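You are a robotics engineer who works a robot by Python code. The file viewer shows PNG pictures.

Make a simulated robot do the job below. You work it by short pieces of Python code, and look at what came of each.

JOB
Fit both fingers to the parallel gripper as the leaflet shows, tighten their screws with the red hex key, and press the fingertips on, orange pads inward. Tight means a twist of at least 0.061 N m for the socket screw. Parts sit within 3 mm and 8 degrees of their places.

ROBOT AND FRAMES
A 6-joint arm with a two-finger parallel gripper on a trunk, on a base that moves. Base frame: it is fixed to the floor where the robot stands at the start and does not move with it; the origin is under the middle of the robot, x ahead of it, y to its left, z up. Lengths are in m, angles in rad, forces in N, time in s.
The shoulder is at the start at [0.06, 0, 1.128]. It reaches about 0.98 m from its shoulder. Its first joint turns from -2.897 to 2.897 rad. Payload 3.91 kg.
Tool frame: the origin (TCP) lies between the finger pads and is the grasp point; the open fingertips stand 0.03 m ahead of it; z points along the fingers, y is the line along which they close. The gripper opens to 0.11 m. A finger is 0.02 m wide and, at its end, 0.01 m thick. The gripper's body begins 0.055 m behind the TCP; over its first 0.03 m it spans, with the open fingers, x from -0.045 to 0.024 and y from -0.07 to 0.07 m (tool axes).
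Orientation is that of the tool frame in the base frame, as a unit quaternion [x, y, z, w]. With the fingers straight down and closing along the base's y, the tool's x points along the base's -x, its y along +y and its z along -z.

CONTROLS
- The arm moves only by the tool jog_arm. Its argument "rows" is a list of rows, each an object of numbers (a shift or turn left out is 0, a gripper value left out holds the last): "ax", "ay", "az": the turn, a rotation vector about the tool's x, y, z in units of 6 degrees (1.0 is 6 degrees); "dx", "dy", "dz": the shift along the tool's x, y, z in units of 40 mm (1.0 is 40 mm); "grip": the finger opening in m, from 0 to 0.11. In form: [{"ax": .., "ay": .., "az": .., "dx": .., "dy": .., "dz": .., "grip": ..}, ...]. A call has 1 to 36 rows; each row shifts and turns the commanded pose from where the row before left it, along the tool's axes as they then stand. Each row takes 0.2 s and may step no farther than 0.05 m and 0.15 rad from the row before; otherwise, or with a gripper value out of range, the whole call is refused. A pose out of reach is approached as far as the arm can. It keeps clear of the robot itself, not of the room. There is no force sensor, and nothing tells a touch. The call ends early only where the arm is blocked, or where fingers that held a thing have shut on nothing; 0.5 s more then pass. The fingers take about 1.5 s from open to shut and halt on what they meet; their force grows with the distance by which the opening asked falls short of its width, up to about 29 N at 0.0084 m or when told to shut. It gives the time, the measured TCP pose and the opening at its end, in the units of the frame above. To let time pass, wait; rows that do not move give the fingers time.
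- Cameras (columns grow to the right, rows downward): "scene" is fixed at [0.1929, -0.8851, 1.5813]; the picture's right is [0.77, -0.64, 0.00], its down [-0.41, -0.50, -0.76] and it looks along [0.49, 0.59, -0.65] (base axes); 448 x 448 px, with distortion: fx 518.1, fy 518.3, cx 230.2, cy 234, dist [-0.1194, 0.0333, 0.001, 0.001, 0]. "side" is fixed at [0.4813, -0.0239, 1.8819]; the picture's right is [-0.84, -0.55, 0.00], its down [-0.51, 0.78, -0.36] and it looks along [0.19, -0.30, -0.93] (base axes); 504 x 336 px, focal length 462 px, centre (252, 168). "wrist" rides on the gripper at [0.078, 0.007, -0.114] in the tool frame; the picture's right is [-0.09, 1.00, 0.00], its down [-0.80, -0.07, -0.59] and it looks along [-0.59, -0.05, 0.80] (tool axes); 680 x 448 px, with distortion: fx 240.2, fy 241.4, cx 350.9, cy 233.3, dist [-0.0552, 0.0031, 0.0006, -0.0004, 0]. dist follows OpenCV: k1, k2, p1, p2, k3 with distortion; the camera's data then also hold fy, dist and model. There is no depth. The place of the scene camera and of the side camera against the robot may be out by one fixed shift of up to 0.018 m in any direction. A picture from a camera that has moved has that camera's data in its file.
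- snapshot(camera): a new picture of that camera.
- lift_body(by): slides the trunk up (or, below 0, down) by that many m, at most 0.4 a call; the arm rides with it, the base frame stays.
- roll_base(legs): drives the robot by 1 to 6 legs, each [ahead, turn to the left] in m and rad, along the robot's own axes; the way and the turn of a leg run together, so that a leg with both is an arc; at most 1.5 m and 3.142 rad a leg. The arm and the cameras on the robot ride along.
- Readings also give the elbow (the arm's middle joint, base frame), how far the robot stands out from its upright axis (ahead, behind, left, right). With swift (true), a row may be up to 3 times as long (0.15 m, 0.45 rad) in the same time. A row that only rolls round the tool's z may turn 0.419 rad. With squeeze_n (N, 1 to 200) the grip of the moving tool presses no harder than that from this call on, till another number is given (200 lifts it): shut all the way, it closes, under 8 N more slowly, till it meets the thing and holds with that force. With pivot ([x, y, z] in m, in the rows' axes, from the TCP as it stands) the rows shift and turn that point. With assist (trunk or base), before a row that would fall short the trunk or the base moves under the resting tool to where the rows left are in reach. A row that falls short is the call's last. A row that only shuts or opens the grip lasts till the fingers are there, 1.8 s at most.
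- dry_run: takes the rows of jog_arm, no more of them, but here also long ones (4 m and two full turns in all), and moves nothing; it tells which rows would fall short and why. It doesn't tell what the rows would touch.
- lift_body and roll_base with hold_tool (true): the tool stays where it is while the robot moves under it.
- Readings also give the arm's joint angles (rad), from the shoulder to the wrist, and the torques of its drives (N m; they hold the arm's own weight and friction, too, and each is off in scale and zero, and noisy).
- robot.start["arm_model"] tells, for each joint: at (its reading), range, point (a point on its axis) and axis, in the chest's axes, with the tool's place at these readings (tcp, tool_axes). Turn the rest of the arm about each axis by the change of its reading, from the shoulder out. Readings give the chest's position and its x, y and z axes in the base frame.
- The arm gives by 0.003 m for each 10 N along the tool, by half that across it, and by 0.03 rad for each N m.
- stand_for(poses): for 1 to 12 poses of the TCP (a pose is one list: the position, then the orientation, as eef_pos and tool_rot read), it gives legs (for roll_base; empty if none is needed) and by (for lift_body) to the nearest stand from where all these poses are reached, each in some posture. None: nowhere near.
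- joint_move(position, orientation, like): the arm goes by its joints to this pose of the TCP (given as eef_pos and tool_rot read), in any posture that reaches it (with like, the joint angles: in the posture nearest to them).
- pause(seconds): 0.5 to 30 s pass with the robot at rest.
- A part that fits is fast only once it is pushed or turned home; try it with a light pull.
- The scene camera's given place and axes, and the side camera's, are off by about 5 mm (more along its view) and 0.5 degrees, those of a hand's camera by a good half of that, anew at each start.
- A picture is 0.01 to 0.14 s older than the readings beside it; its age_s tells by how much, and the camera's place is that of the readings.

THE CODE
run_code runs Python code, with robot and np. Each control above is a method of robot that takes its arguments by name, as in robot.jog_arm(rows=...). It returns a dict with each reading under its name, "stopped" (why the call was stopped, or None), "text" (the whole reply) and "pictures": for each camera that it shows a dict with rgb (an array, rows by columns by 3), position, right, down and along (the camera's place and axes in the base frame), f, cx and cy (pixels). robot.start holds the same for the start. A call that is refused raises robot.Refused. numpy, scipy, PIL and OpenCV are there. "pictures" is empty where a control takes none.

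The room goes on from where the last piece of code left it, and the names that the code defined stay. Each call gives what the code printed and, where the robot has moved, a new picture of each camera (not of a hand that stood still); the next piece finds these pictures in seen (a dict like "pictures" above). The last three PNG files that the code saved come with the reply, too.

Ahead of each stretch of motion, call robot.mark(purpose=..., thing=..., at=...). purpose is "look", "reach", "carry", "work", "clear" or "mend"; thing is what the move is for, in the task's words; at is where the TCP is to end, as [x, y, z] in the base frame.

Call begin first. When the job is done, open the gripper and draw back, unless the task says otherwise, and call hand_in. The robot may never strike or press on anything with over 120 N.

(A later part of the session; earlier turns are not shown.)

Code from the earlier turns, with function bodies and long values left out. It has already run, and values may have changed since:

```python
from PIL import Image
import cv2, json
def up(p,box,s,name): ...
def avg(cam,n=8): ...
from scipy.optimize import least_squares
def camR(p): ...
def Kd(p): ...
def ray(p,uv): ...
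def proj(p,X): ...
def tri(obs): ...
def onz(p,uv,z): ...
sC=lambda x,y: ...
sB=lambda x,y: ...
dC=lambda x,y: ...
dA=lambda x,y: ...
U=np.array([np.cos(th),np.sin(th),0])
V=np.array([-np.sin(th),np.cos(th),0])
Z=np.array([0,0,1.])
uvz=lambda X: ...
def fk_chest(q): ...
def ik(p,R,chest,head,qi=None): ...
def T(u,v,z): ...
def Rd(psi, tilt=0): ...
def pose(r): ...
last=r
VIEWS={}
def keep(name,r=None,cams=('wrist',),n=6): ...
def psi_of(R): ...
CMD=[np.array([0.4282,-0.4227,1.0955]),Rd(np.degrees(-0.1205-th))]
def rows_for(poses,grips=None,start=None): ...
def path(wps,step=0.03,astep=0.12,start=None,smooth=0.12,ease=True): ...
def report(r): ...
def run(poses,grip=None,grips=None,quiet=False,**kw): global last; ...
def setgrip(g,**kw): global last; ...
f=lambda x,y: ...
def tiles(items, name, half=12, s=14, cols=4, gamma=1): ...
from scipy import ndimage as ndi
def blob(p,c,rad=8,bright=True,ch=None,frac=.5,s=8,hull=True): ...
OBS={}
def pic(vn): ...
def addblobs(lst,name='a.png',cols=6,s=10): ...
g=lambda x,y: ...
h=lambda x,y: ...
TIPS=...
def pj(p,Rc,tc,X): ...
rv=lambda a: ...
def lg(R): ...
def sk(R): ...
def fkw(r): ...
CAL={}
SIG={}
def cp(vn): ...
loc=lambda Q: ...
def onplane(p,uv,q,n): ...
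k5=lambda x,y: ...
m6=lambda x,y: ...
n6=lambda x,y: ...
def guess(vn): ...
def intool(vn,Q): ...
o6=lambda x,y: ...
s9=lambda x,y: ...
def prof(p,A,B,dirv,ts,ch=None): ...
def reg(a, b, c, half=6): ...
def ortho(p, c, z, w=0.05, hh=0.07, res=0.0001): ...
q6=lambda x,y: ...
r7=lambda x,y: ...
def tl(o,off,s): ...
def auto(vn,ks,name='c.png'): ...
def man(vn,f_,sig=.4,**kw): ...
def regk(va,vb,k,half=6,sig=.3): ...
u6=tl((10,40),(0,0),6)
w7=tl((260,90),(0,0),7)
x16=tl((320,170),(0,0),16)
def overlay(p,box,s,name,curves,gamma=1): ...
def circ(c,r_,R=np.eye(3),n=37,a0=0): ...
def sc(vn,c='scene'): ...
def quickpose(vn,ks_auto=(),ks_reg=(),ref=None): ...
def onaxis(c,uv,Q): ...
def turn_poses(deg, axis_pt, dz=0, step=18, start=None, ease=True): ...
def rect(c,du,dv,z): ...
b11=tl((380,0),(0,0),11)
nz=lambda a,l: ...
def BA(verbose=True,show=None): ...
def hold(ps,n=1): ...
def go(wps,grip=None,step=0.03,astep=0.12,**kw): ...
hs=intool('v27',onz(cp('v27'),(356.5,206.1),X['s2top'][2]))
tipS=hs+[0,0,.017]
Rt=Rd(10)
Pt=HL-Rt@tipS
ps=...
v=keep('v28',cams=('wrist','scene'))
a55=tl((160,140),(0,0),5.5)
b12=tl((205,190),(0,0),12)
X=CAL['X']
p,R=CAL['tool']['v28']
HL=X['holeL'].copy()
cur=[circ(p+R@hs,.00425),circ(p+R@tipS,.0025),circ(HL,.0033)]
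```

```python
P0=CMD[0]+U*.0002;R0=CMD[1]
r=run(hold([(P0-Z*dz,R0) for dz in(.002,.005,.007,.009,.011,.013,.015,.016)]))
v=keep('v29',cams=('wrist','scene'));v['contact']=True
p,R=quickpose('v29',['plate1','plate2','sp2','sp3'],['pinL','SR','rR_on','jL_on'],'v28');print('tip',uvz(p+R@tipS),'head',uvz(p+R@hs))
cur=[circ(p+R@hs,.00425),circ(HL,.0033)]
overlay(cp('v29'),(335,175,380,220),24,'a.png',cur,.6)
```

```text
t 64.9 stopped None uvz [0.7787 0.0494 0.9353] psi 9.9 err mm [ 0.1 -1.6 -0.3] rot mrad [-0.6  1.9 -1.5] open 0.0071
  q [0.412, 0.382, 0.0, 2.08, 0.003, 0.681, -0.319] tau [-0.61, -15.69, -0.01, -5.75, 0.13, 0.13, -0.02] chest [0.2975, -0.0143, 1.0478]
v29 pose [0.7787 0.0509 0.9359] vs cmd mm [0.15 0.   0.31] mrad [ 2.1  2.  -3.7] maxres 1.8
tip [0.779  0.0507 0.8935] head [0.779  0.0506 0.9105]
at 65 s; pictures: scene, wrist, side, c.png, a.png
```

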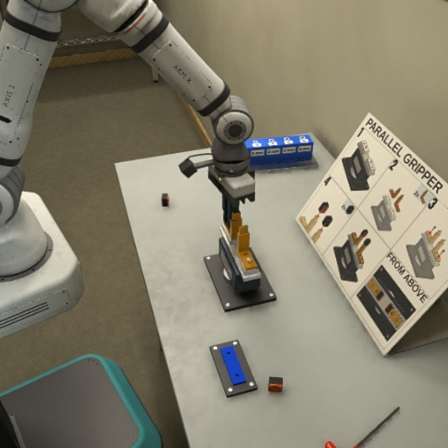

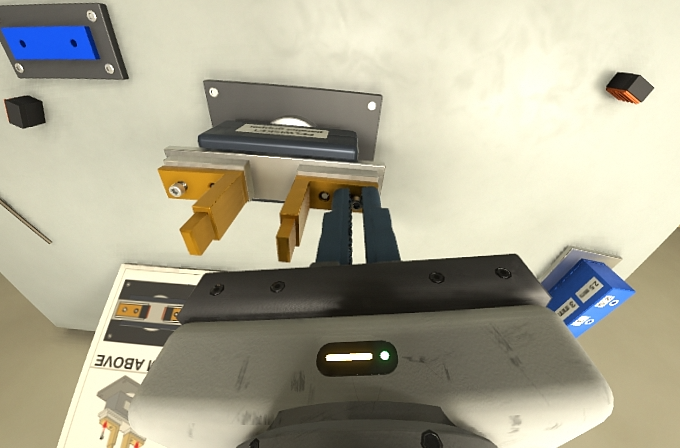

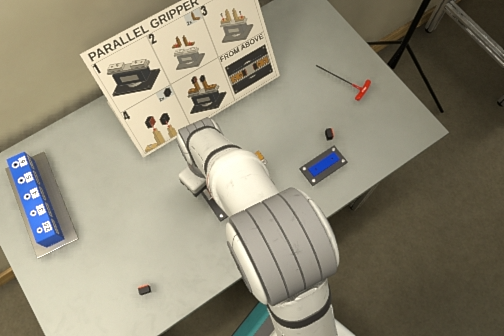

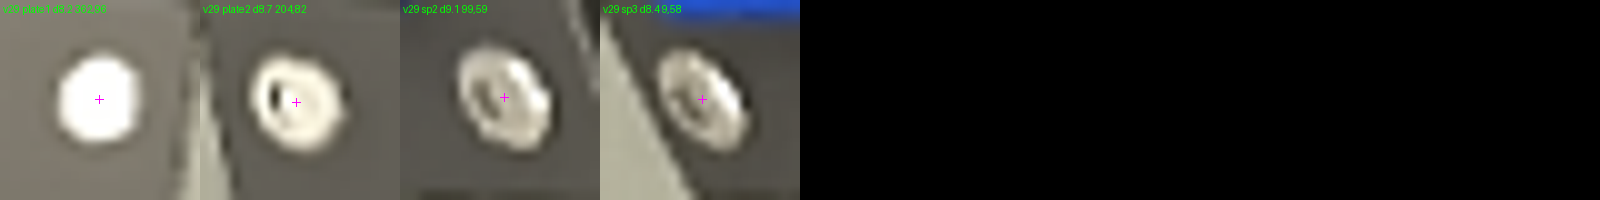

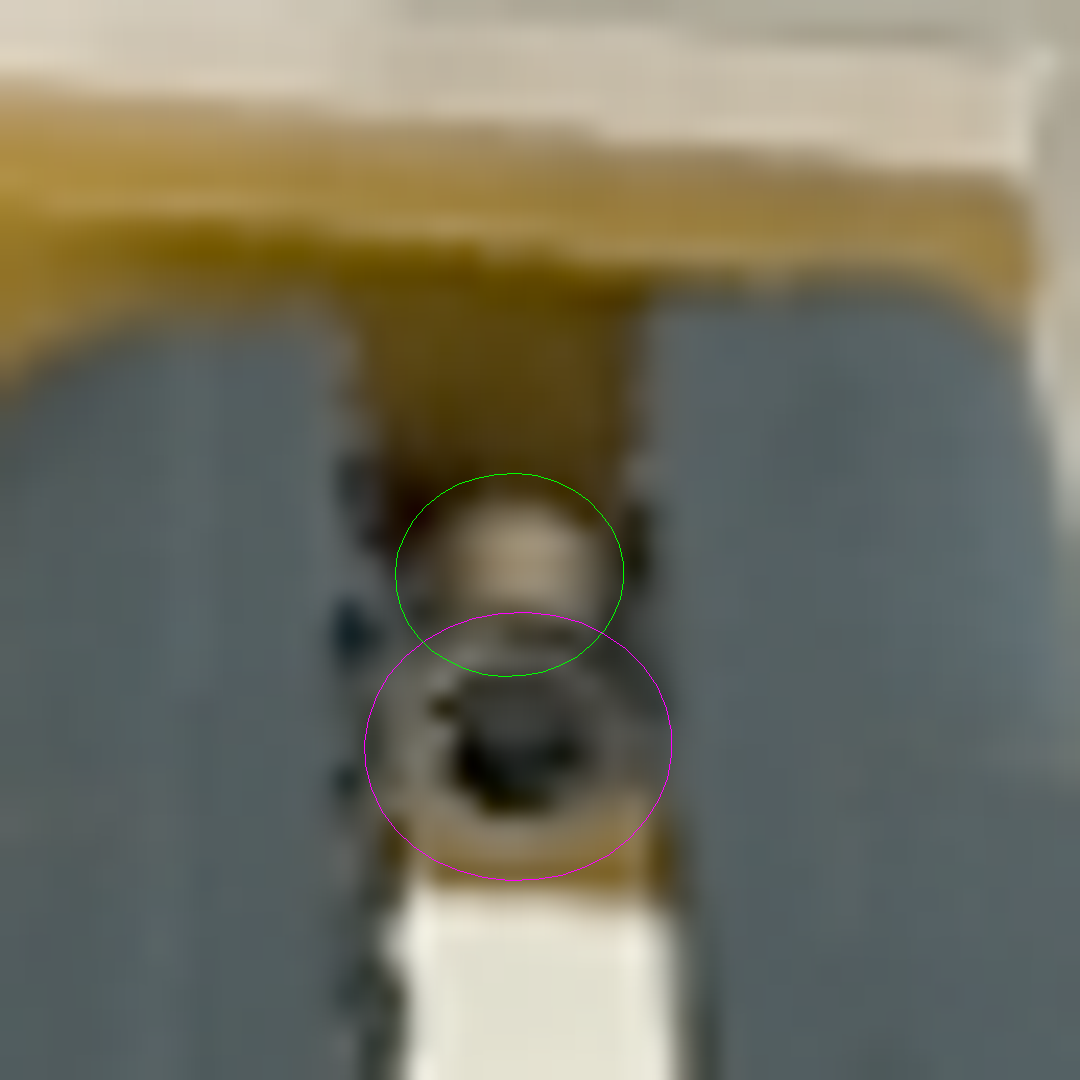

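```python
robot.mark(purpose='work',thing='second screw',at=list(CMD[0]-Z*.001))
axp=CMD[0]+CMD[1]@np.array([.0002,-.0003,0])
ps=[(CMD[0]-Z*.0008,CMD[1])];ps+=turn_poses(150,axp,dz=-.0004,start=ps[-1])
ps+=[(ps[-1][0]+Z*dz,ps[-1][1]) for dz in(0,.002,.0034)]
r=run(ps)
v=keep('v30',cams=('wrist','scene'));v['contact']=True
p,R=quickpose('v30')
up(v['wrist'],(260,90,460,270),7,'a.png')
```

```text
t 67.8 stopped None uvz [0.7784 0.0492 0.935 ] psi -140.2 err mm [-0.  -1.1 -2.8] rot mrad [ 2.7 -0.7 -3.4] open 0.007
  q [0.415, 0.379, 0.0, 2.086, 0.009, 0.675, 2.29] tau [1.44, -17.76, 0.19, -7.07, -0.32, 0.31, -0.1] chest [0.298, -0.0142, 1.0476]
v30 pose [0.7784 0.0499 0.9355] vs cmd mm [-0.12 -0.31 -2.38] mrad [ 4.4 -1.5 -3.2] maxres 1.4
at 68 s; pictures: scene, wrist, side, a.png
```

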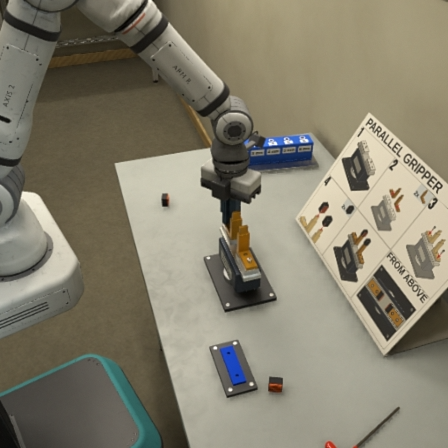

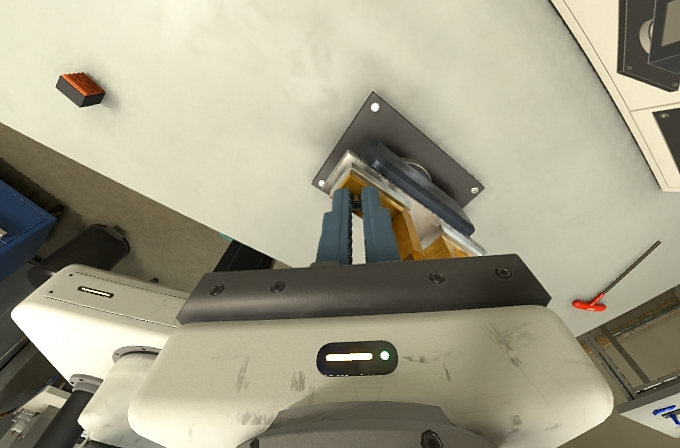

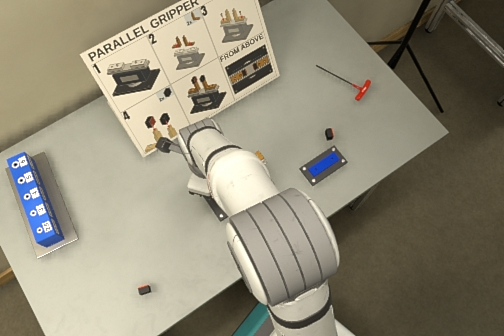

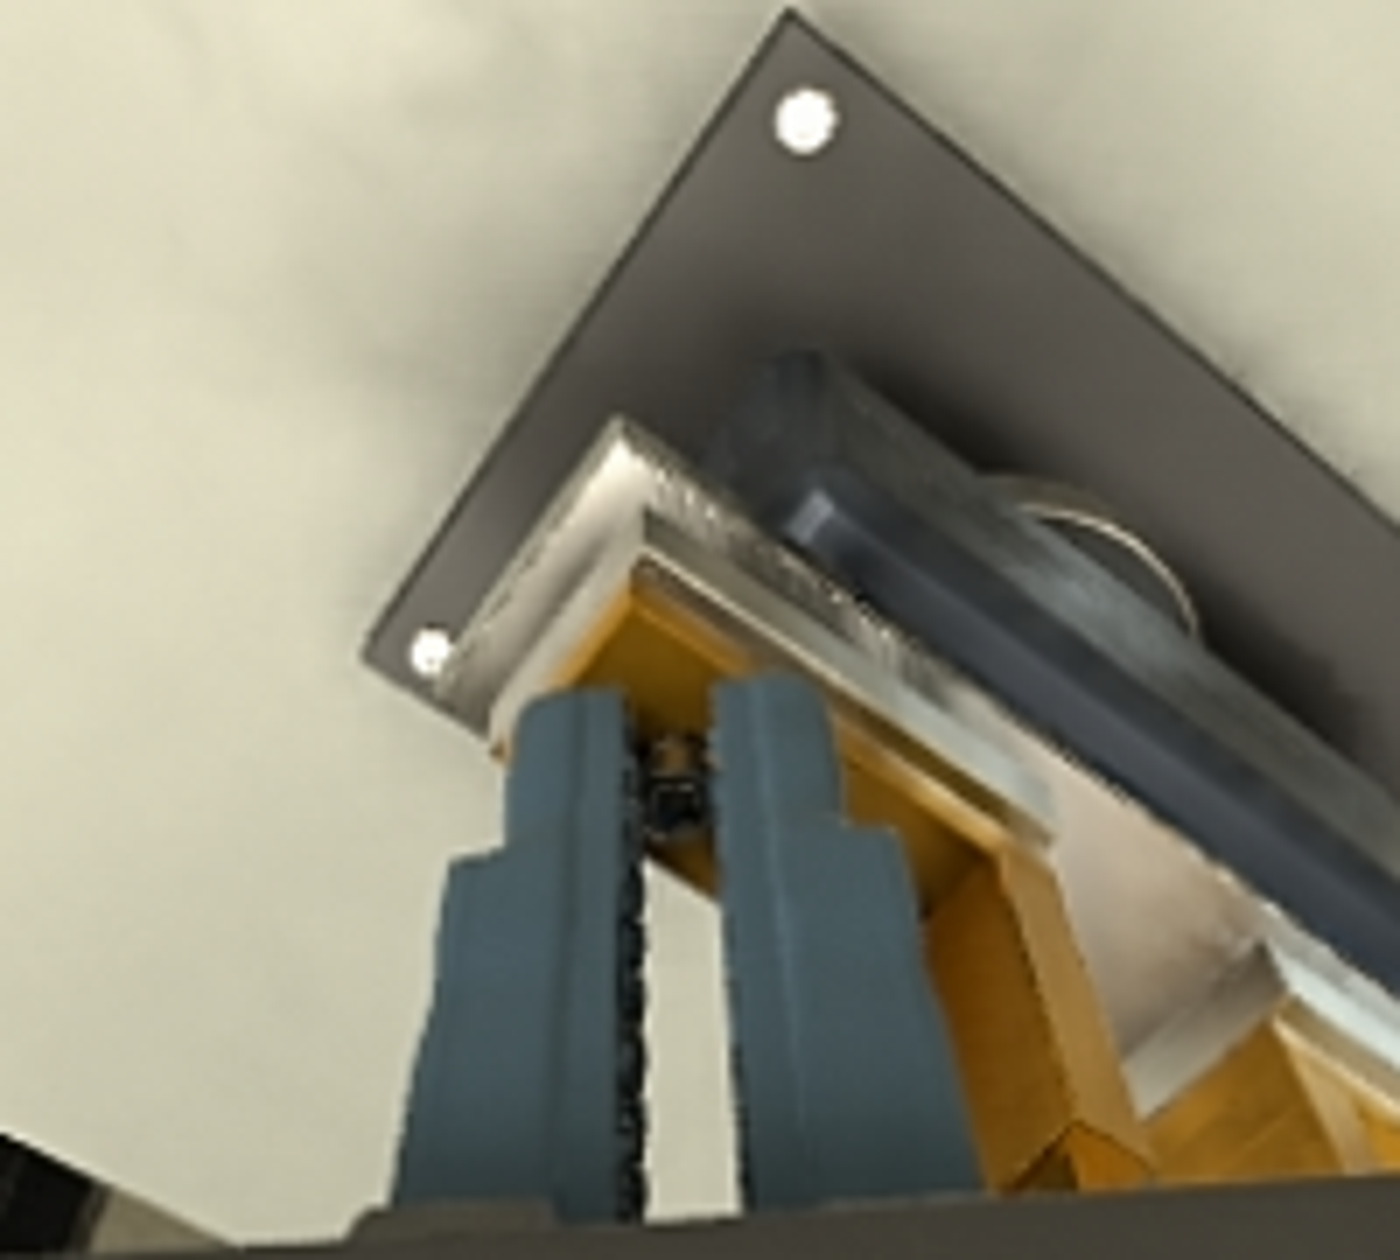

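```python
auto('v30',['plate4','plate3']);man('v30',w7,.5,plate1=(433,652),jL_if=(1055,846));OBS['v30','SL']=w7(676,806);OBS['v29','SL']=np.array((335+516/24,175+722/24));SIG['v30','SL']=SIG['v29','SL']=.4
tiles([(pic('v30'),(590,303),'v30',[]),(pic('v30'),(655,245),'v30',[]),(pic('v30'),(80,90),'v30',[]),(pic('v18'),(65,235),'v18',[])],'a.png',half=26,s=12,cols=2)
up(pic('v27'),(115,255,195,315),14,'b.png');up(pic('v18'),(0,70,70,160),12,'c.png')
```

```text
at 68 s; pictures: a.png, b.png, c.png
```

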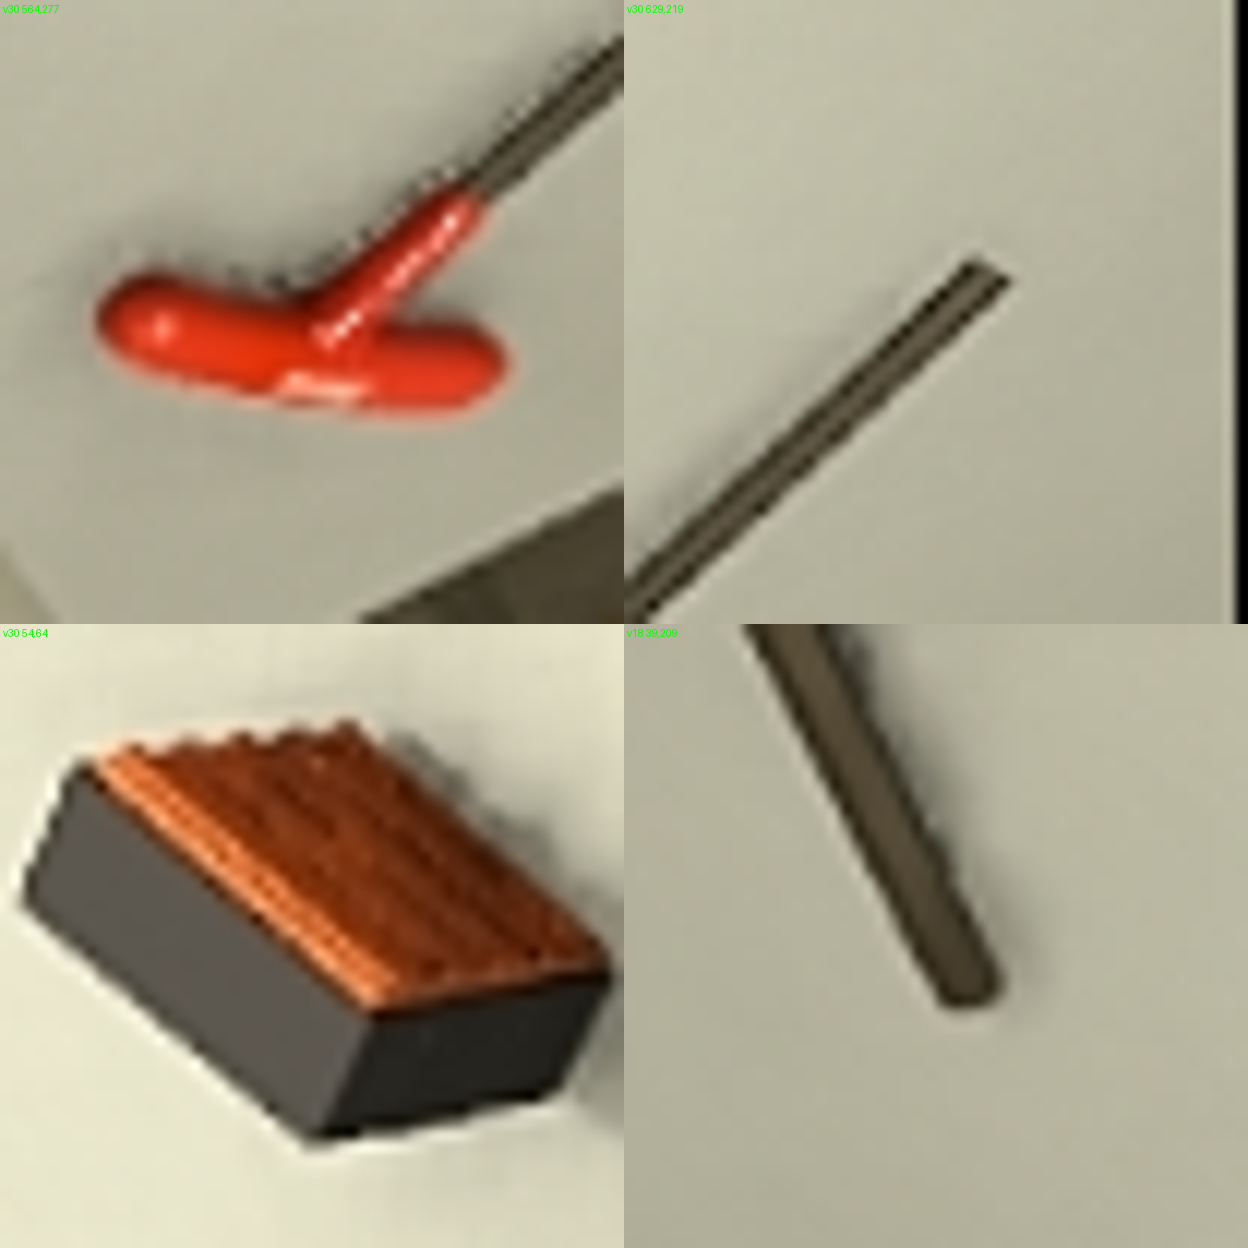

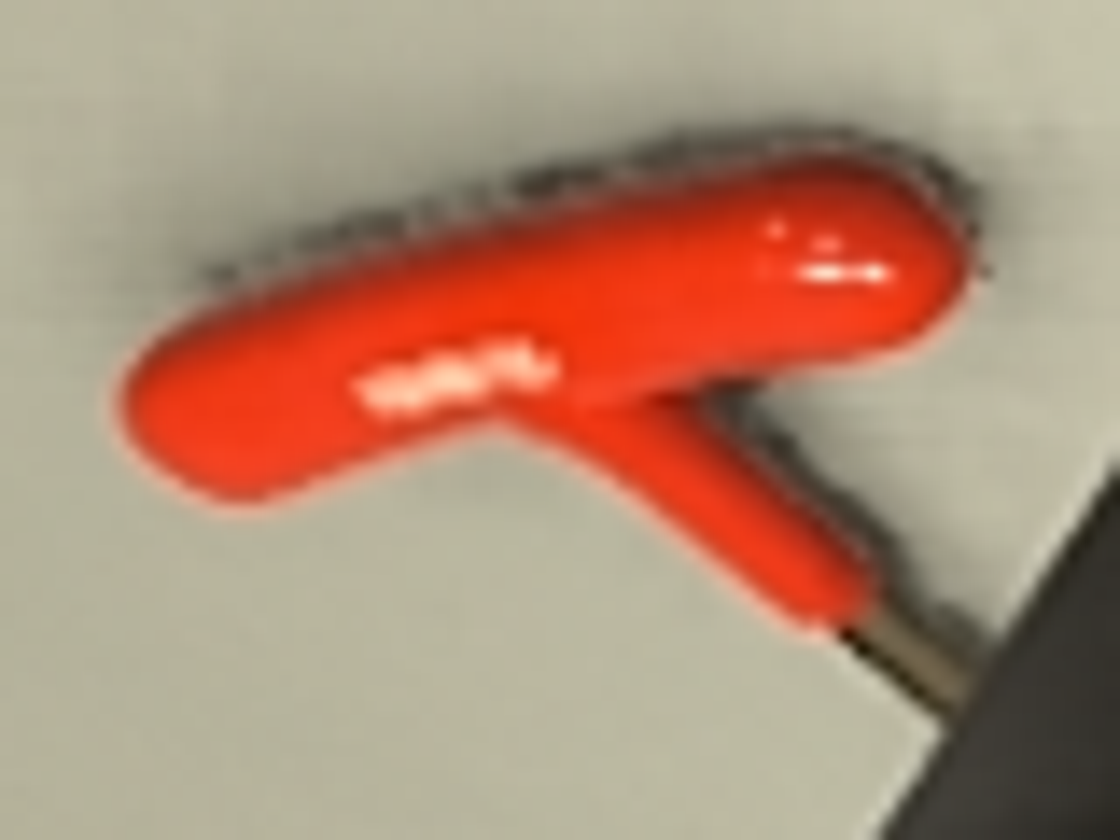

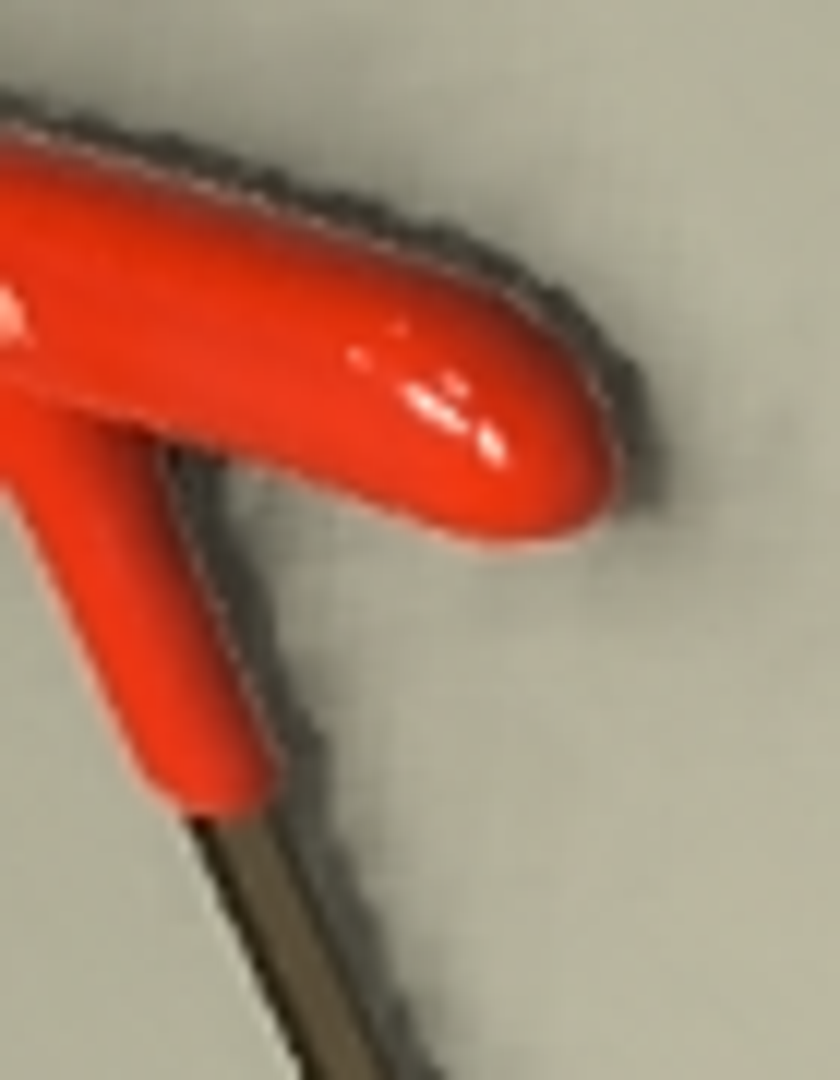

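```python
k1=tl((564,277),(0,0),12);k2=tl((629,219),(624,0),12);k3=tl((54,64),(0,624),12);k4=tl((39,209),(624,624),12)
man('v30',k2,.4,ktip=(993,268));man('v18',k4,.4,ktip=(970,988));man('v16',u6,.4,ktip=(721,1380));man('v1',tl((0,30),(0,0),8),.4,ktip=(544,1087));man('side',tl((305,55),(0,0),14),.4,ktip=(155,146))
man('v30',k3,.4,tLB=(76,762),tLA=(18,902),tLD=(312,1146),tLC=(374,1016))
BA(show=['ktip','SL','SR','holeL','holeR','h4','FLtop','FRtop']);X=CAL['X']
def rededges(p,box,s=4):
    a=np.asarray(p['rgb'],float)[box[1]:box[3],box[0]:box[2]];m=(a[...,0]-a[...,1])
    b=cv2.resize(m,None,fx=s,fy=s,interpolation=cv2.INTER_CUBIC)
    loc=ndi.maximum_filter(b,2*s+3);k=((b>.55*loc)&(b>35)).astype(np.uint8)
    cs_,_=cv2.findContours(k,cv2.RETR_EXTERNAL,cv2.CHAIN_APPROX_NONE);c=max(cs_,key=len)[::3,0,:]
    c=c[(c[:,0]>2)&(c[:,1]>2)&(c[:,0]<k.shape[1]-3)&(c[:,1]<k.shape[0]-3)]
    return (c+.5)/s+box[:2]
def rays(p,uv):
    K,d=Kd(p);x=cv2.undistortPointsIter(np.array(uv,float).reshape(-1,1,2),K,d,None,None,(3,100,1e-10)).reshape(-1,2)
    v=np.c_[x,np.ones(len(x))]@camR(p).T;return np.array(p['position'],float),v/np.linalg.norm(v,axis=1)[:,None]
RS=[rays(cp(vn),rededges(pic(vn),b)) for vn,b in [('v1',(0,30,75,95)),('v16',(20,185,75,235)),('v18',(0,70,65,150)),('v27',(115,255,195,315)),('v30',(564,285,615,318)),('v26',(125,248,198,300))]]
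def keyspheres(sh):
    Lh,cv_,rh,re,Ln,r1,r2=sh;y=np.linspace(-1,1,41);n=np.linspace(0,1,25)
    return np.r_[np.c_[y*Lh,0*y,cv_*y*y],np.c_[0*n,0*n,.008+n*(Ln-.008)]],np.r_[rh+(re-rh)*y*y,r1+(r2-r1)*n]
def silres(O,Rk,sh,RS):
    C,rad=keyspheres(sh);C=O+C@Rk.T;out=[]
    for o,v in RS:
        d=C-o;t=v@d.T;out.append((np.sqrt(np.maximum((d*d).sum(1)[None]-t*t,0))-rad).min(1))
    return np.concatenate(out)
Rk0=np.array([[0,1,0],[0,0,1],[1,0,0.]]).T
def f_(x):
    Rk=rv(x[3:6])@Rk0;return np.r_[silres(x[:3],Rk,x[7:],RS),5*(x[:3]+Rk[:,2]*x[6]-X['ktip'])]*1e3
s=least_squares(f_,np.r_[X['ktip']+[-.143,0,.004],0,0,0,.143,.029,.002,.0075,.007,.029,.005,.004],loss='soft_l1',f_scale=.5,x_scale=.001)
KO=s.x[:3];KR=rv(s.x[3:6])@Rk0;KL=s.x[6];KS=s.x[7:];print(uvz(KO),KR,KL,KS*1e3,np.sqrt(np.mean(s.fun**2)))
Image.fromarray(np.hstack([ortho(cp(vn),uvz(KO+KR[:,2]*.06),.803,.18,.13,.0002) for vn in('v1','v18')])).save('a.png')
```

```text
cost 286.46954825032094 n 1129 cam off [ 2.4522 -2.5461  0.3981  3.4983 -3.7108  1.0199] sd [0.1898 0.1843 0.5635 0.5355 0.6688 0.695 ] 
cmd off [-0.1365 -0.31   -1.0289 -0.0124  0.5604 -1.0558] fk off [ 0.1069 -0.0469 -0.176   0.0377  0.7471 -1.1006] tip [-0.5848 -0.0281  1.3718 -0.1316] lag 0.09535976139607044
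v0 rms 0.07 {} eef 0.2 -0.6 -1.1 -1.9 -0.4 0.3 | cam -0.0 -1.4 0.7 -1.4 -0.8 -0.2 | cmd -0.2 0.1 1.0 0.2 -0.3 -0.3 | fk 0.3 0.6 -0.2 1.6 0.5 -0.5
v1 rms 0.13 {} eef -0.4 -0.6 -0.2 0.7 -1.7 0.8 | cam -1.2 0.2 -0.4 -0.3 0.9 -0.2 | cmd 0.4 0.5 -0.2 -0.8 3.9 -2.7 | fk -0.3 0.6 -0.4 0.3 1.5 1.8
v2 rms 0.26 {'jR_on': [-0.2, 0.7], 'rR_of': [0.1, 0.6], 'rR_on': [0.6, -0.1]} eef 0.1 -0.5 0.2 -0.3 -0.3 0.4 | cam 0.5 0.1 0.1 -0.3 0.9 0.8 | cmd -0.2 0.3 -0.4 -4.1 -2.7 -1.7 | fk 0.4 0.6 -0.3 -0.4 -0.9 0.6
v3 rms 0.15 {} eef -0.6 -0.0 0.8 0.5 0.7 -1.2 | cam 0.3 0.7 -0.8 1.2 0.6 -1.8 | cmd -0.1 0.3 0.1 -3.4 -1.6 1.9 | fk 0.2 0.2 0.6 -0.5 -0.7 0.5
v4 rms 0.19 {} eef -0.5 -0.2 1.0 0.2 -0.2 -0.4 | cam 0.5 0.6 -0.5 1.1 -0.3 -1.0 | cmd 0.2 0.2 0.3 -3.6 -2.5 2.7 | fk -0.7 -0.2 0.4 0.1 0.3 -0.6
v5 rms 0.37 {'plate4': [0.6, 0.2], 'rR_of': [-0.9, -0.7], 'rR_on': [-0.4, -0.7]} eef 1.7 -0.9 0.5 -0.4 -1.3 0.8 | cam 1.1 0.4 0.3 0.4 1.9 1.1 | cmd -0.1 -0.7 0.4 2.6 -1.3 2.3 | fk 0.9 -0.6 0.2 -0.6 -0.6 -1.4
v6 rms 0.16 {} eef -0.5 -0.2 1.1 0.7 -1.0 -1.6 | cam 0.6 0.9 -1.4 -0.6 1.0 1.6 | cmd -0.5 -0.4 -0.2 2.6 -2.6 0.1 | fk 0.6 -0.8 0.2 0.1 -0.1 -0.0
v7 rms 0.15 {} eef -0.0 -0.3 0.0 -0.8 1.6 -1.7 | cam -0.4 0.2 0.0 1.0 -0.0 1.8 | cmd -0.6 -0.2 4.8 -2.8 -2.3 0.0 | fk -1.0 -0.4 0.2 -0.1 -0.5 -0.1
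v13 rms 0.16 {'jL_on': [0.6, 0.0]} eef 0.5 -1.5 1.2 0.0 0.5 -0.9 | cam -0.2 -0.5 -0.3 -0.1 -1.4 1.2 | cmd 0.7 0.3 0.4 -4.2 0.8 -3.4 | fk 0.5 -0.1 0.4 -0.4 0.2 -0.4
v14 rms 0.11 {} eef 0.1 -0.5 0.1 -0.2 0.5 -2.1 | cam -0.4 0.0 -0.7 -1.3 -0.2 0.2 | cmd -0.1 0.7 -1.0 -0.9 2.6 2.5 | fk 0.3 0.3 -0.3 1.7 -1.3 0.6
v16 rms 0.15 {} eef -0.1 -0.0 -0.3 -0.5 1.5 -3.5 | cam -0.1 -1.1 0.4 -0.6 -1.3 0.1 | cmd 0.2 -0.3 -0.7 4.0 -0.3 -1.1 | fk 0.3 -0.2 -0.4 0.7 0.0 -0.2
v17 rms 0.11 {} eef 0.2 0.5 0.8 -1.4 1.5 -4.4 | cam 0.4 -1.6 -0.7 1.6 -1.2 -0.2 | cmd 0.2 -0.2 3.2 3.1 -0.2 -2.0 | fk -0.1 0.3 0.5 -0.2 0.1 1.0
v18 rms 0.09 {} eef 0.2 0.4 -0.6 -1.4 -0.4 0.1 | cam 0.6 -0.6 0.1 1.2 -1.0 0.9 | cmd 0.1 -1.0 -0.4 0.4 0.2 -0.1 | fk -0.1 -0.5 -0.3 -0.5 0.5 -0.2
v19 rms 0.10 {} eef -0.2 1.1 -0.2 -2.6 -1.3 0.3 | cam 0.8 0.1 1.3 1.7 0.4 0.6 | cmd -0.3 -0.2 0.1 -0.7 -0.8 0.2 | fk -0.3 0.4 0.2 0.4 0.4 -1.6
v20 rms 0.05 {} eef 0.6 1.6 0.3 -1.6 -0.1 0.5 | cam -0.3 -0.6 -0.4 1.0 0.1 1.0 | cmd 0.3 0.0 0.1 0.3 0.5 0.3 | fk -0.3 -0.1 0.3 0.1 0.1 -1.5
v21 rms 0.25 {'rR_on': [-0.7, 0.5]} eef -0.4 0.3 -0.1 -0.6 0.8 -1.3 | cam -0.2 0.1 -0.5 0.3 1.3 1.2 | cmd -0.1 -0.6 -0.4 0.8 1.9 -0.8 | fk 0.2 -0.1 0.1 -0.5 -1.3 0.5
v22 rms 0.34 {'rR_on': [-0.6, 0.7]} eef 0.7 0.3 0.1 -0.2 0.4 -2.1 | cam -0.9 0.7 -0.4 0.3 0.5 1.0 | cmd -0.1 0.2 1.2 -0.0 -0.1 -1.6 | fk -0.6 0.2 0.2 -0.1 -0.5 0.8
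v23 rms 0.32 {'FLtop': [-1.2, 0.2]} eef 0.7 0.5 0.1 -0.1 0.3 -0.3 | cam -1.6 -0.3 -0.8 -1.0 -0.6 1.6 | cmd 0.3 -1.3 1.8 -6.2 0.1 4.3 | fk -0.2 -0.6 0.0 0.4 0.2 0.8
v24 rms 0.30 {'FRtop': [-1.0, -0.5]} eef 0.8 0.6 -0.1 0.4 -0.4 -0.8 | cam -0.5 -0.4 -0.9 -0.8 -0.8 3.5 | cmd 0.1 -0.3 -1.9 -5.0 1.3 3.8 | fk 0.1 0.1 -0.7 -0.4 -0.0 -0.2
v26 rms 0.92 {'plate1': [-1.1, -2.9]} eef 1.0 0.4 -0.5 -1.7 1.4 -0.9 | cam -0.4 0.1 -0.7 -1.2 -0.6 1.1 | cmd 0.3 0.2 -0.2 2.3 2.0 -1.4 | fk 0.3 0.3 -0.0 -2.6 -0.7 -0.6
v27 rms 0.08 {} eef -0.6 -0.3 1.5 0.3 -0.5 -2.1 | cam -0.6 0.5 0.4 0.2 -0.5 1.2 | cmd 0.2 -0.3 0.7 1.9 1.4 -2.6 | fk -0.3 0.5 -0.5 0.2 1.1 0.4
v28 rms 0.26 {'rR_on': [-0.2, -1.0]} eef -0.9 0.3 0.4 1.2 0.6 -2.1 | cam -0.1 -0.8 -1.2 -2.2 -0.0 1.7 | cmd -0.1 0.2 1.0 2.8 2.6 -2.6 | fk -0.4 0.4 -0.1 0.5 0.4 -0.0
v29 rms 0.16 {} eef 0.1 1.4 0.5 2.4 0.4 -2.5 | cam 0.0 -0.4 0.1 0.3 -1.8 1.8 | cmd 0.2 0.2 1.2 2.0 1.8 -3.0 | fk -0.6 -0.3 -0.3 -0.0 0.6 -0.3
v30 rms 0.25 {'jL_if': [0.5, -0.4], 'plate1': [-0.0, 0.7]} eef 0.3 0.7 1.0 2.1 -0.5 1.0 | cam 0.0 0.2 0.7 0.2 0.4 1.9 | cmd 0.3 -0.1 -0.8 5.1 -1.7 -1.4 | fk 0.7 -0.9 0.2 -0.2 0.7 -0.0
scene rms 0.19 {'FRtop': [0.1, 0.7]} 
side rms 0.14 {'f2top': [-0.5, -0.4]} 
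tips rms 0.36 {4: [1.1, 0.1], 5: [0.6, -0.1], 10: [-0.5, 0.4]} 
FLtop [0.7778 0.0134 0.9595] [0.4 0.3 0.8]
FRtop [ 0.7778 -0.0323  0.9593] [0.3 0.4 0.8]
SL [0.7786 0.0504 0.9096] [0.3 0.3 0.7]
SR [ 0.7777 -0.0695  0.9094] [0.3 0.8 1.1]
h4 [1.0103 0.4055 0.8629] [1.  0.4 1.2]
holeL [0.7786 0.0504 0.8937] [0.2 0.2 0.6]
holeR [ 0.7779 -0.0694  0.8936] [0.2 0.2 0.6]
ktip [ 0.939  -0.3844  0.7985] [0.5 0.7 0.8]
[ 0.803  -0.4363  0.8048] [[ 0.0135  0.0424  0.999 ]
 [ 0.9999  0.0031 -0.0136]
 [-0.0037  0.9991 -0.0423]] 0.1456107772099205 [28.3177  2.0331  6.7785  6.6491 31.6854  3.5179  2.6726] 0.4769440212666271
at 68 s; pictures: a.png
```

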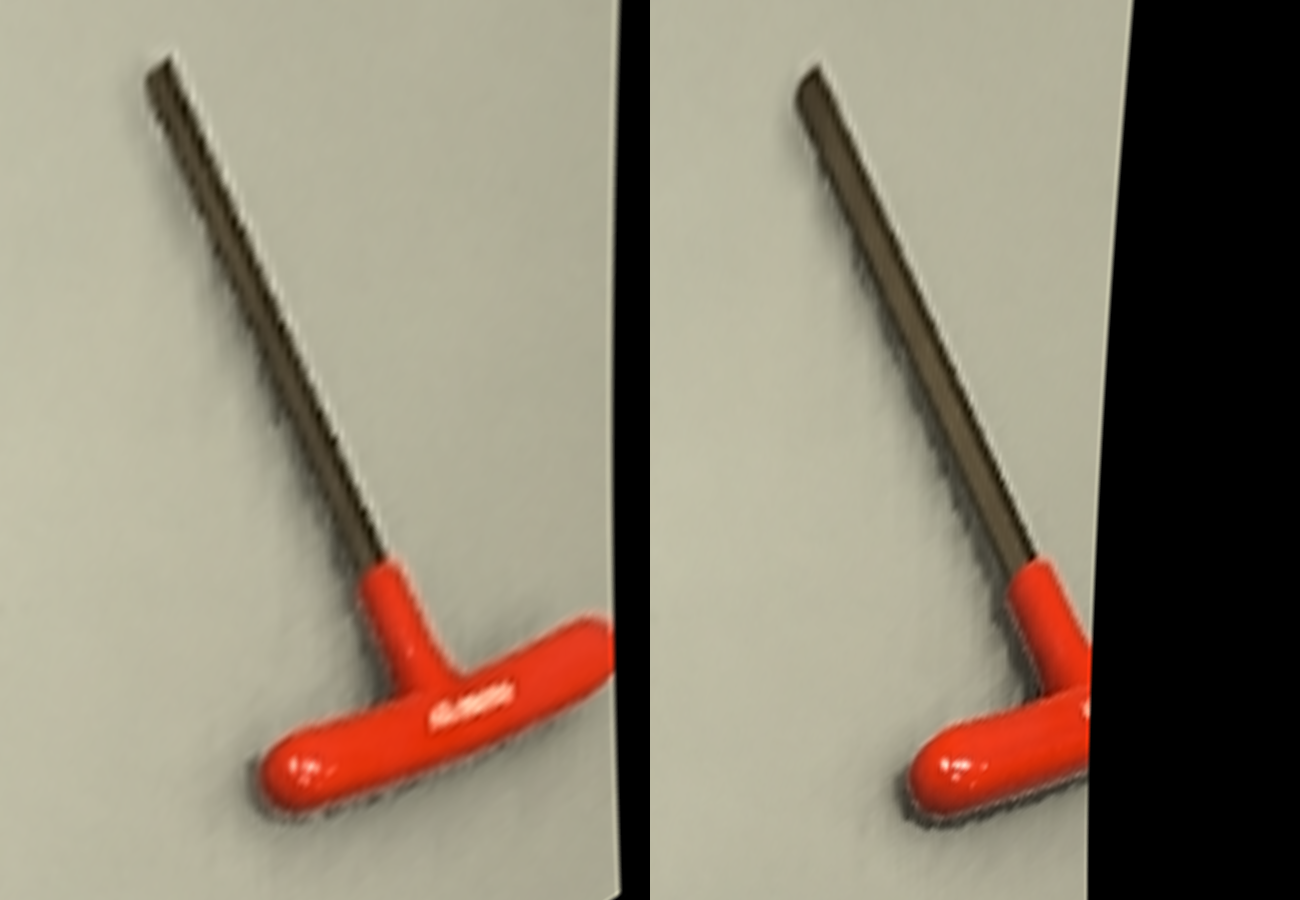

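```python
import inspect
del OBS['v26','plate1']
for op,f1,l_,r_ in [(.0362,n6,(225,601),(565,571)),(.0363,r7,(258,631),(659,598)),(.0402,q6,(924,781),(1302,752)),(.020,w7,(558,695),(785,675)),(.0072,x16,(461,288),(676,268))]:
    TIPS+= [(op,-1,1,tuple(f1(*l_))),(op,1,1,tuple(f1(*r_)))]
w0=pic('v0')
def f_(x): return (pj(w0,CAL['Rc'],CAL['tc'],[(sx*x[0]+x[1],sy*(op+x[2])/2+x[3],x[4]) for op,sy,sx,_ in TIPS])-[t[3] for t in TIPS]).ravel()
s=least_squares(f_,[.01,0,0,0,.03],x_scale=.001);print(s.x*1e3,np.sqrt(np.mean(s.fun**2)),np.sqrt(np.diag(np.linalg.inv(s.jac.T@s.jac)))*.25e3)
its=[]
for vn in('v1','v2','v14','v18'):
    p,R=CAL['tool'][vn];op=VIEWS[vn]['r']['opening']
    for sy in(-1,1):
        m=proj(cp('scene'),[p+R@np.array([sx*.0095,sy*(op/2+.0004),.03]) for sx in(-1,1)]);its.append((VIEWS[vn]['scene'],m.mean(0),vn,m))
tiles(its,'a.png',half=10,s=17,cols=4,gamma=.6)
```

```text
[ 9.6367  0.0937  1.6515 -0.2055 32.4332] 0.25088305530180416 [0.0507 0.1743 0.1438 0.0368 0.3091]
at 68 s; pictures: a.png
```

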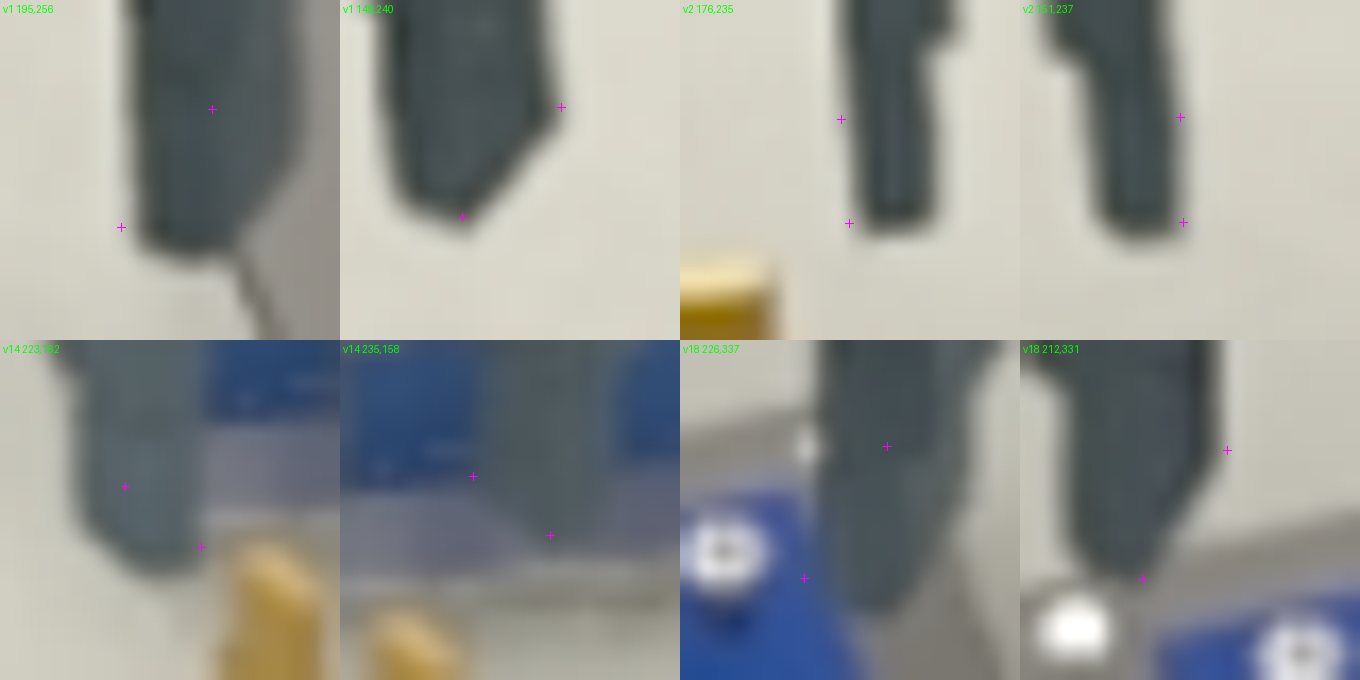

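```python
TIPS=[(op+.00165,a,b,c) for op,a,b,c in TIPS]
BA(0);X=CAL['X'];print(CAL['x'][:6]*1e3,CAL['x'][30:34]*1e3,CAL['tc'])
for k in['ktip','SL','SR','holeL','holeR','FRhole','h4','FLtop','FRtop','tRbot','f1hole','f2hole','sp1','sp3']:print(k,uvz(X[k]))
KB=[('v1',(0,30,75,95)),('v16',(20,185,75,235)),('v18',(0,70,65,150)),('v27',(115,255,195,315)),('v30',(564,285,615,318)),('v26',(125,248,198,300))]
RS=[rays(cp(vn),rededges(pic(vn),b)) for vn,b in KB]
def f_(x):
    Rk=rv(x[3:6])@Rk0;return np.r_[silres(x[:3],Rk,x[7:],RS),5*(x[:3]+Rk[:,2]*x[6]-X['ktip'])]*1e3
s=least_squares(f_,np.r_[X['ktip']+[-.143,0,.004],0,0,0,.143,.029,.002,.0075,.007,.029,.005,.004],loss='soft_l1',f_scale=.5,x_scale=.001)
KO=s.x[:3];KR=rv(s.x[3:6])@Rk0;KL=s.x[6];KS=s.x[7:];print(uvz(KO),KR[:,2],KL,KS*1e3,np.sqrt(np.mean(s.fun**2)))
kaz=np.degrees(np.arctan2(KR[:,2]@V,KR[:,2]@U));print(kaz)
ch=np.array([0.2972,-0.0142,1.048]);hd=-.1201
al=45
Rg=Rd(kaz-180,al);corner=KO+KR[:,2]*.023;corner[2]=.8015;Pg=corner-Rg@np.array([-.01,0,.03])
print('pick',ik(Pg,Rg,ch,hd),ik(Pg+Z*.1,Rg,ch,hd))
tipT=Rg.T@(X['ktip']-Pg);print(tipT)
for dzc in(0,.08):
  for ps_ in(23,45,60,80,0,-7,-30):
    Rr=Rd(ps_,al-90)
    print(dzc,ps_,[np.round(ik(X['h4']+Z*h_-Rr@tipT,Rr,ch+Z*dzc,hd,[-.1,.8,0,1.4,1.2*np.sign(23-ps_),.4,-1.2*np.sign(23-ps_)])[0],2).tolist() for h_ in(.02,-.06)])
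  print('top',[np.round(ik(X['h4']+Z*h_,Rd(-60),ch+Z*dzc,hd)[0],2).tolist() for h_ in(.1,.175)])
```

```text
[ 2.4491 -2.7037 -2.032   2.7488 -3.3604  0.8942] [-0.3595  0.0419  0.1338 -0.2365] [ 0.0806  0.0032 -0.115 ]
ktip [ 0.939  -0.3844  0.8007]
SL [0.7786 0.0504 0.912 ]
SR [ 0.7777 -0.0695  0.9118]
holeL [0.7786 0.0504 0.8958]
holeR [ 0.7779 -0.0694  0.8959]
FRhole [ 0.7779 -0.0693  0.9032]
h4 [1.0104 0.4057 0.8653]
FLtop [0.7778 0.0134 0.962 ]
FRtop [ 0.7778 -0.0324  0.9617]
tRbot [ 0.7461 -0.2689  0.7999]
f1hole [0.6554 0.0052 0.8082]
f2hole [0.9077 0.2753 0.8072]
sp1 [ 0.6781 -0.1724  0.8094]
sp3 [ 0.7154 -0.2646  0.8092]
[ 0.8031 -0.4364  0.807 ] [ 0.999  -0.0137 -0.0419] 0.14566487087388422 [28.3247  2.0187  6.7853  6.6605 31.6908  3.5092  2.6755] 0.4597256545501593
21.41681465175436
pick (array([1.3259, 1.1422, 0.    , 1.1153, 0.965 , 1.0197, 1.1179]), np.float64(3.102134557162278e-10)) (array([1.3259, 0.9883, 0.    , 1.1349, 0.9043, 1.0996, 1.2418]), np.float64(1.0792175488809215e-12))
[0.0761 0.0012 0.1172]
0 23 [[-0.14, 0.56, 0.0, 1.68, -0.04, 0.12, 0.05], [-0.14, 0.68, 0.0, 1.72, 0.1, -0.05, -0.1]]
0 45 [[-0.03, 0.6, 0.0, 1.62, -2.1, -0.4, 1.77], [-0.03, 0.71, 0.0, 1.66, -1.7, -0.34, 1.35]]
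0 60 [[0.03, 0.66, 0.0, 1.51, -2.12, -0.65, 1.59], [0.03, 0.77, 0.0, 1.55, -1.93, -0.58, 1.35]]
0 80 [[0.08, 0.78, 0.0, 1.27, -2.23, -0.99, 1.44], [0.08, 0.88, 0.0, 1.32, -2.14, -0.91, 1.29]]
0 0 [[-0.26, 0.6, 0.0, 1.61, 2.09, -0.42, -1.74], [-0.26, 0.71, 0.0, 1.65, 1.73, -0.37, -1.35]]
0 -7 [[-0.29, 0.62, 0.0, 1.56, 2.1, -0.54, -1.65], [-0.29, 0.74, 0.0, 1.61, 1.84, -0.48, -1.35]]
0 -30 [[-0.36, 0.75, 0.0, 1.33, 2.21, -0.93, -1.46], [-0.36, 0.85, 0.0, 1.37, 2.11, -0.85, -1.3]]
top [[-0.14, 1.04, 0.0, 0.77, -0.0, 1.34, 1.46], [-0.14, 1.02, 0.0, 0.6, -0.0, 1.52, 1.46]]
0.08 23 [[-0.14, 0.68, 0.0, 1.72, 0.1, -0.05, -0.1], [-0.14, 0.82, 0.0, 1.72, 0.03, -0.19, -0.02]]
0.08 45 [[-0.03, 0.71, 0.0, 1.66, -1.7, -0.34, 1.35], [-0.03, 0.85, 0.0, 1.66, -1.32, -0.35, 0.94]]
0.08 60 [[0.03, 0.77, 0.0, 1.55, -1.93, -0.58, 1.35], [0.03, 0.9, 0.0, 1.55, -1.72, -0.55, 1.11]]
0.08 80 [[0.08, 0.88, 0.0, 1.32, -2.14, -0.91, 1.29], [0.08, 1.0, 0.0, 1.32, -2.06, -0.85, 1.16]]
0.08 0 [[-0.26, 0.71, 0.0, 1.65, 1.73, -0.37, -1.35], [-0.26, 0.85, 0.0, 1.65, 1.37, -0.37, -0.96]]
0.08 -7 [[-0.29, 0.74, 0.0, 1.61, 1.84, -0.48, -1.35], [-0.29, 0.87, 0.0, 1.61, 1.57, -0.46, -1.05]]
0.08 -30 [[-0.36, 0.85, 0.0, 1.37, 2.11, -0.85, -1.3], [-0.36, 0.98, 0.0, 1.37, 2.01, -0.79, -1.15]]
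top [[-0.14, 1.11, 0.0, 0.84, -0.0, 1.19, 1.46], [-0.14, 1.04, 0.0, 0.77, -0.0, 1.33, 1.46]]
at 68 s; pictures: none, as the robot has not moved
```

```python
ZT=.8003
al=55
Rg=Rd(kaz-180,al);corner=KO+KR[:,2]*.0255;corner[2]=ZT+.0012;Pg=corner-Rg@np.array([-.01,0,.03])
def qpath(ps,q=None):
    q=np.array(q if q is not None else last['joint angles']);c=np.array([0.2972,-0.0142,1.128-0.553-last['trunk travel left (down, up)'][0]]);out=[]
    for p_,R_ in ps: q,e=ik(p_,R_,c,hd,q);out.append(np.r_[q,e])
    return np.array(out)
ps=[(CMD[0]+Z*dz,CMD[1]) for dz in(.005,.016,.035)]
ps+=path([(T(.775,.05,1.02),Rd(-143)),(T(.765,-.10,1.02),Rd(-150,14)),(Pg+Z*.09+V*.04,Rd(kaz-180,al-6)),(Pg+Z*.02,Rg)],step=.038,start=ps[-1],smooth=.07)
qs=qpath(ps);print(np.round(np.c_[[uvz(p_) for p_,_ in ps],qs],3))
robot.mark(purpose='clear',thing='second screw',at=list(CMD[0]+Z*.035))
setgrip(.022,squeeze_n=200)
v=keep('v31',cams=('wrist',))
robot.mark(purpose='reach',thing='red hex key',at=list(Pg))
r=run(hold(ps),grip=.024)
v=keep('v32',cams=('wrist','scene','side'))
up(v['wrist'],(270,40,440,270),6,'a.png');up(pic('v31'),(335,180,380,225),24,'b.png')
```

```text
[[ 0.778  0.05   0.943  0.413  0.367  0.     2.08  -0.     0.695  2.297  0.   ]
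 [ 0.778  0.05   0.954  0.413  0.348  0.     2.071 -0.     0.723  2.297  0.   ]
 [ 0.778  0.05   0.973  0.413  0.315  0.     2.055 -0.     0.771  2.297  0.   ]
 [ 0.777  0.05   0.987  0.414  0.289  0.     2.045 -0.     0.808  2.313  0.   ]
 [ 0.775  0.04   1.007  0.442  0.254  0.     2.033  0.015  0.843  2.304  0.   ]
 [ 0.773  0.016  1.019  0.51   0.229  0.     2.029  0.054  0.847  2.245  0.   ]
 [ 0.77  -0.02   1.02   0.61   0.229  0.     2.029  0.122  0.817  2.129  0.   ]
 [ 0.768 -0.056  1.02   0.71   0.241  0.     2.018  0.202  0.797  2.004  0.   ]
 [ 0.767 -0.092  1.017  0.805  0.268  0.     1.996  0.292  0.783  1.873  0.   ]
 [ 0.769 -0.127  1.01   0.89   0.313  0.     1.965  0.395  0.769  1.735  0.   ]
 [ 0.774 -0.162  0.998  0.966  0.373  0.     1.924  0.508  0.761  1.592  0.   ]
 [ 0.779 -0.196  0.986  1.035  0.441  0.     1.872  0.618  0.769  1.458  0.   ]
 [ 0.785 -0.23   0.974  1.097  0.514  0.     1.809  0.72   0.793  1.341  0.   ]
 [ 0.79  -0.264  0.962  1.153  0.591  0.     1.734  0.809  0.829  1.246  0.   ]
 [ 0.795 -0.298  0.95   1.202  0.673  0.     1.647  0.885  0.876  1.173  0.   ]
 [ 0.8   -0.333  0.938  1.247  0.76   0.     1.547  0.95   0.931  1.122  0.   ]
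 [ 0.805 -0.366  0.926  1.286  0.852  0.     1.435  1.005  0.99   1.091  0.   ]
 [ 0.808 -0.394  0.906  1.317  0.947  0.     1.329  1.054  1.04   1.061  0.   ]
 [ 0.809 -0.416  0.879  1.341  1.047  0.     1.231  1.097  1.08   1.027  0.   ]
 [ 0.809 -0.429  0.856  1.356  1.12   0.     1.16   1.123  1.107  1.005  0.   ]
 [ 0.809 -0.434  0.847  1.362  1.152  0.     1.126  1.133  1.12   0.998  0.   ]]
t 68.5 stopped None uvz [0.7781 0.0501 0.937 ] psi -140.2 err mm [-0.3 -0.1 -0.8] rot mrad [ 1.7  1.  -3.4] open 0.0219
  q [0.415, 0.377, 0.0, 2.082, 0.002, 0.682, 2.295] tau [-0.08, -15.63, 0.08, -6.68, 0.07, -0.03, -0.09] chest [0.2977, -0.0144, 1.0479]
t 73.0 stopped None uvz [ 0.8081 -0.4337  0.8452] psi 201.9 err mm [-1.2  0.2 -1.7] rot mrad [-3.  -1.7  2.9] open 0.025
  q [1.363, 1.154, 0.0, 1.124, 1.133, 1.121, 0.993] tau [0.83, -27.1, 0.22, -7.57, 0.63, 0.53, -0.04] chest [0.2975, -0.0145, 1.0478]
at 73 s; pictures: scene, wrist, side, a.png, b.png
```

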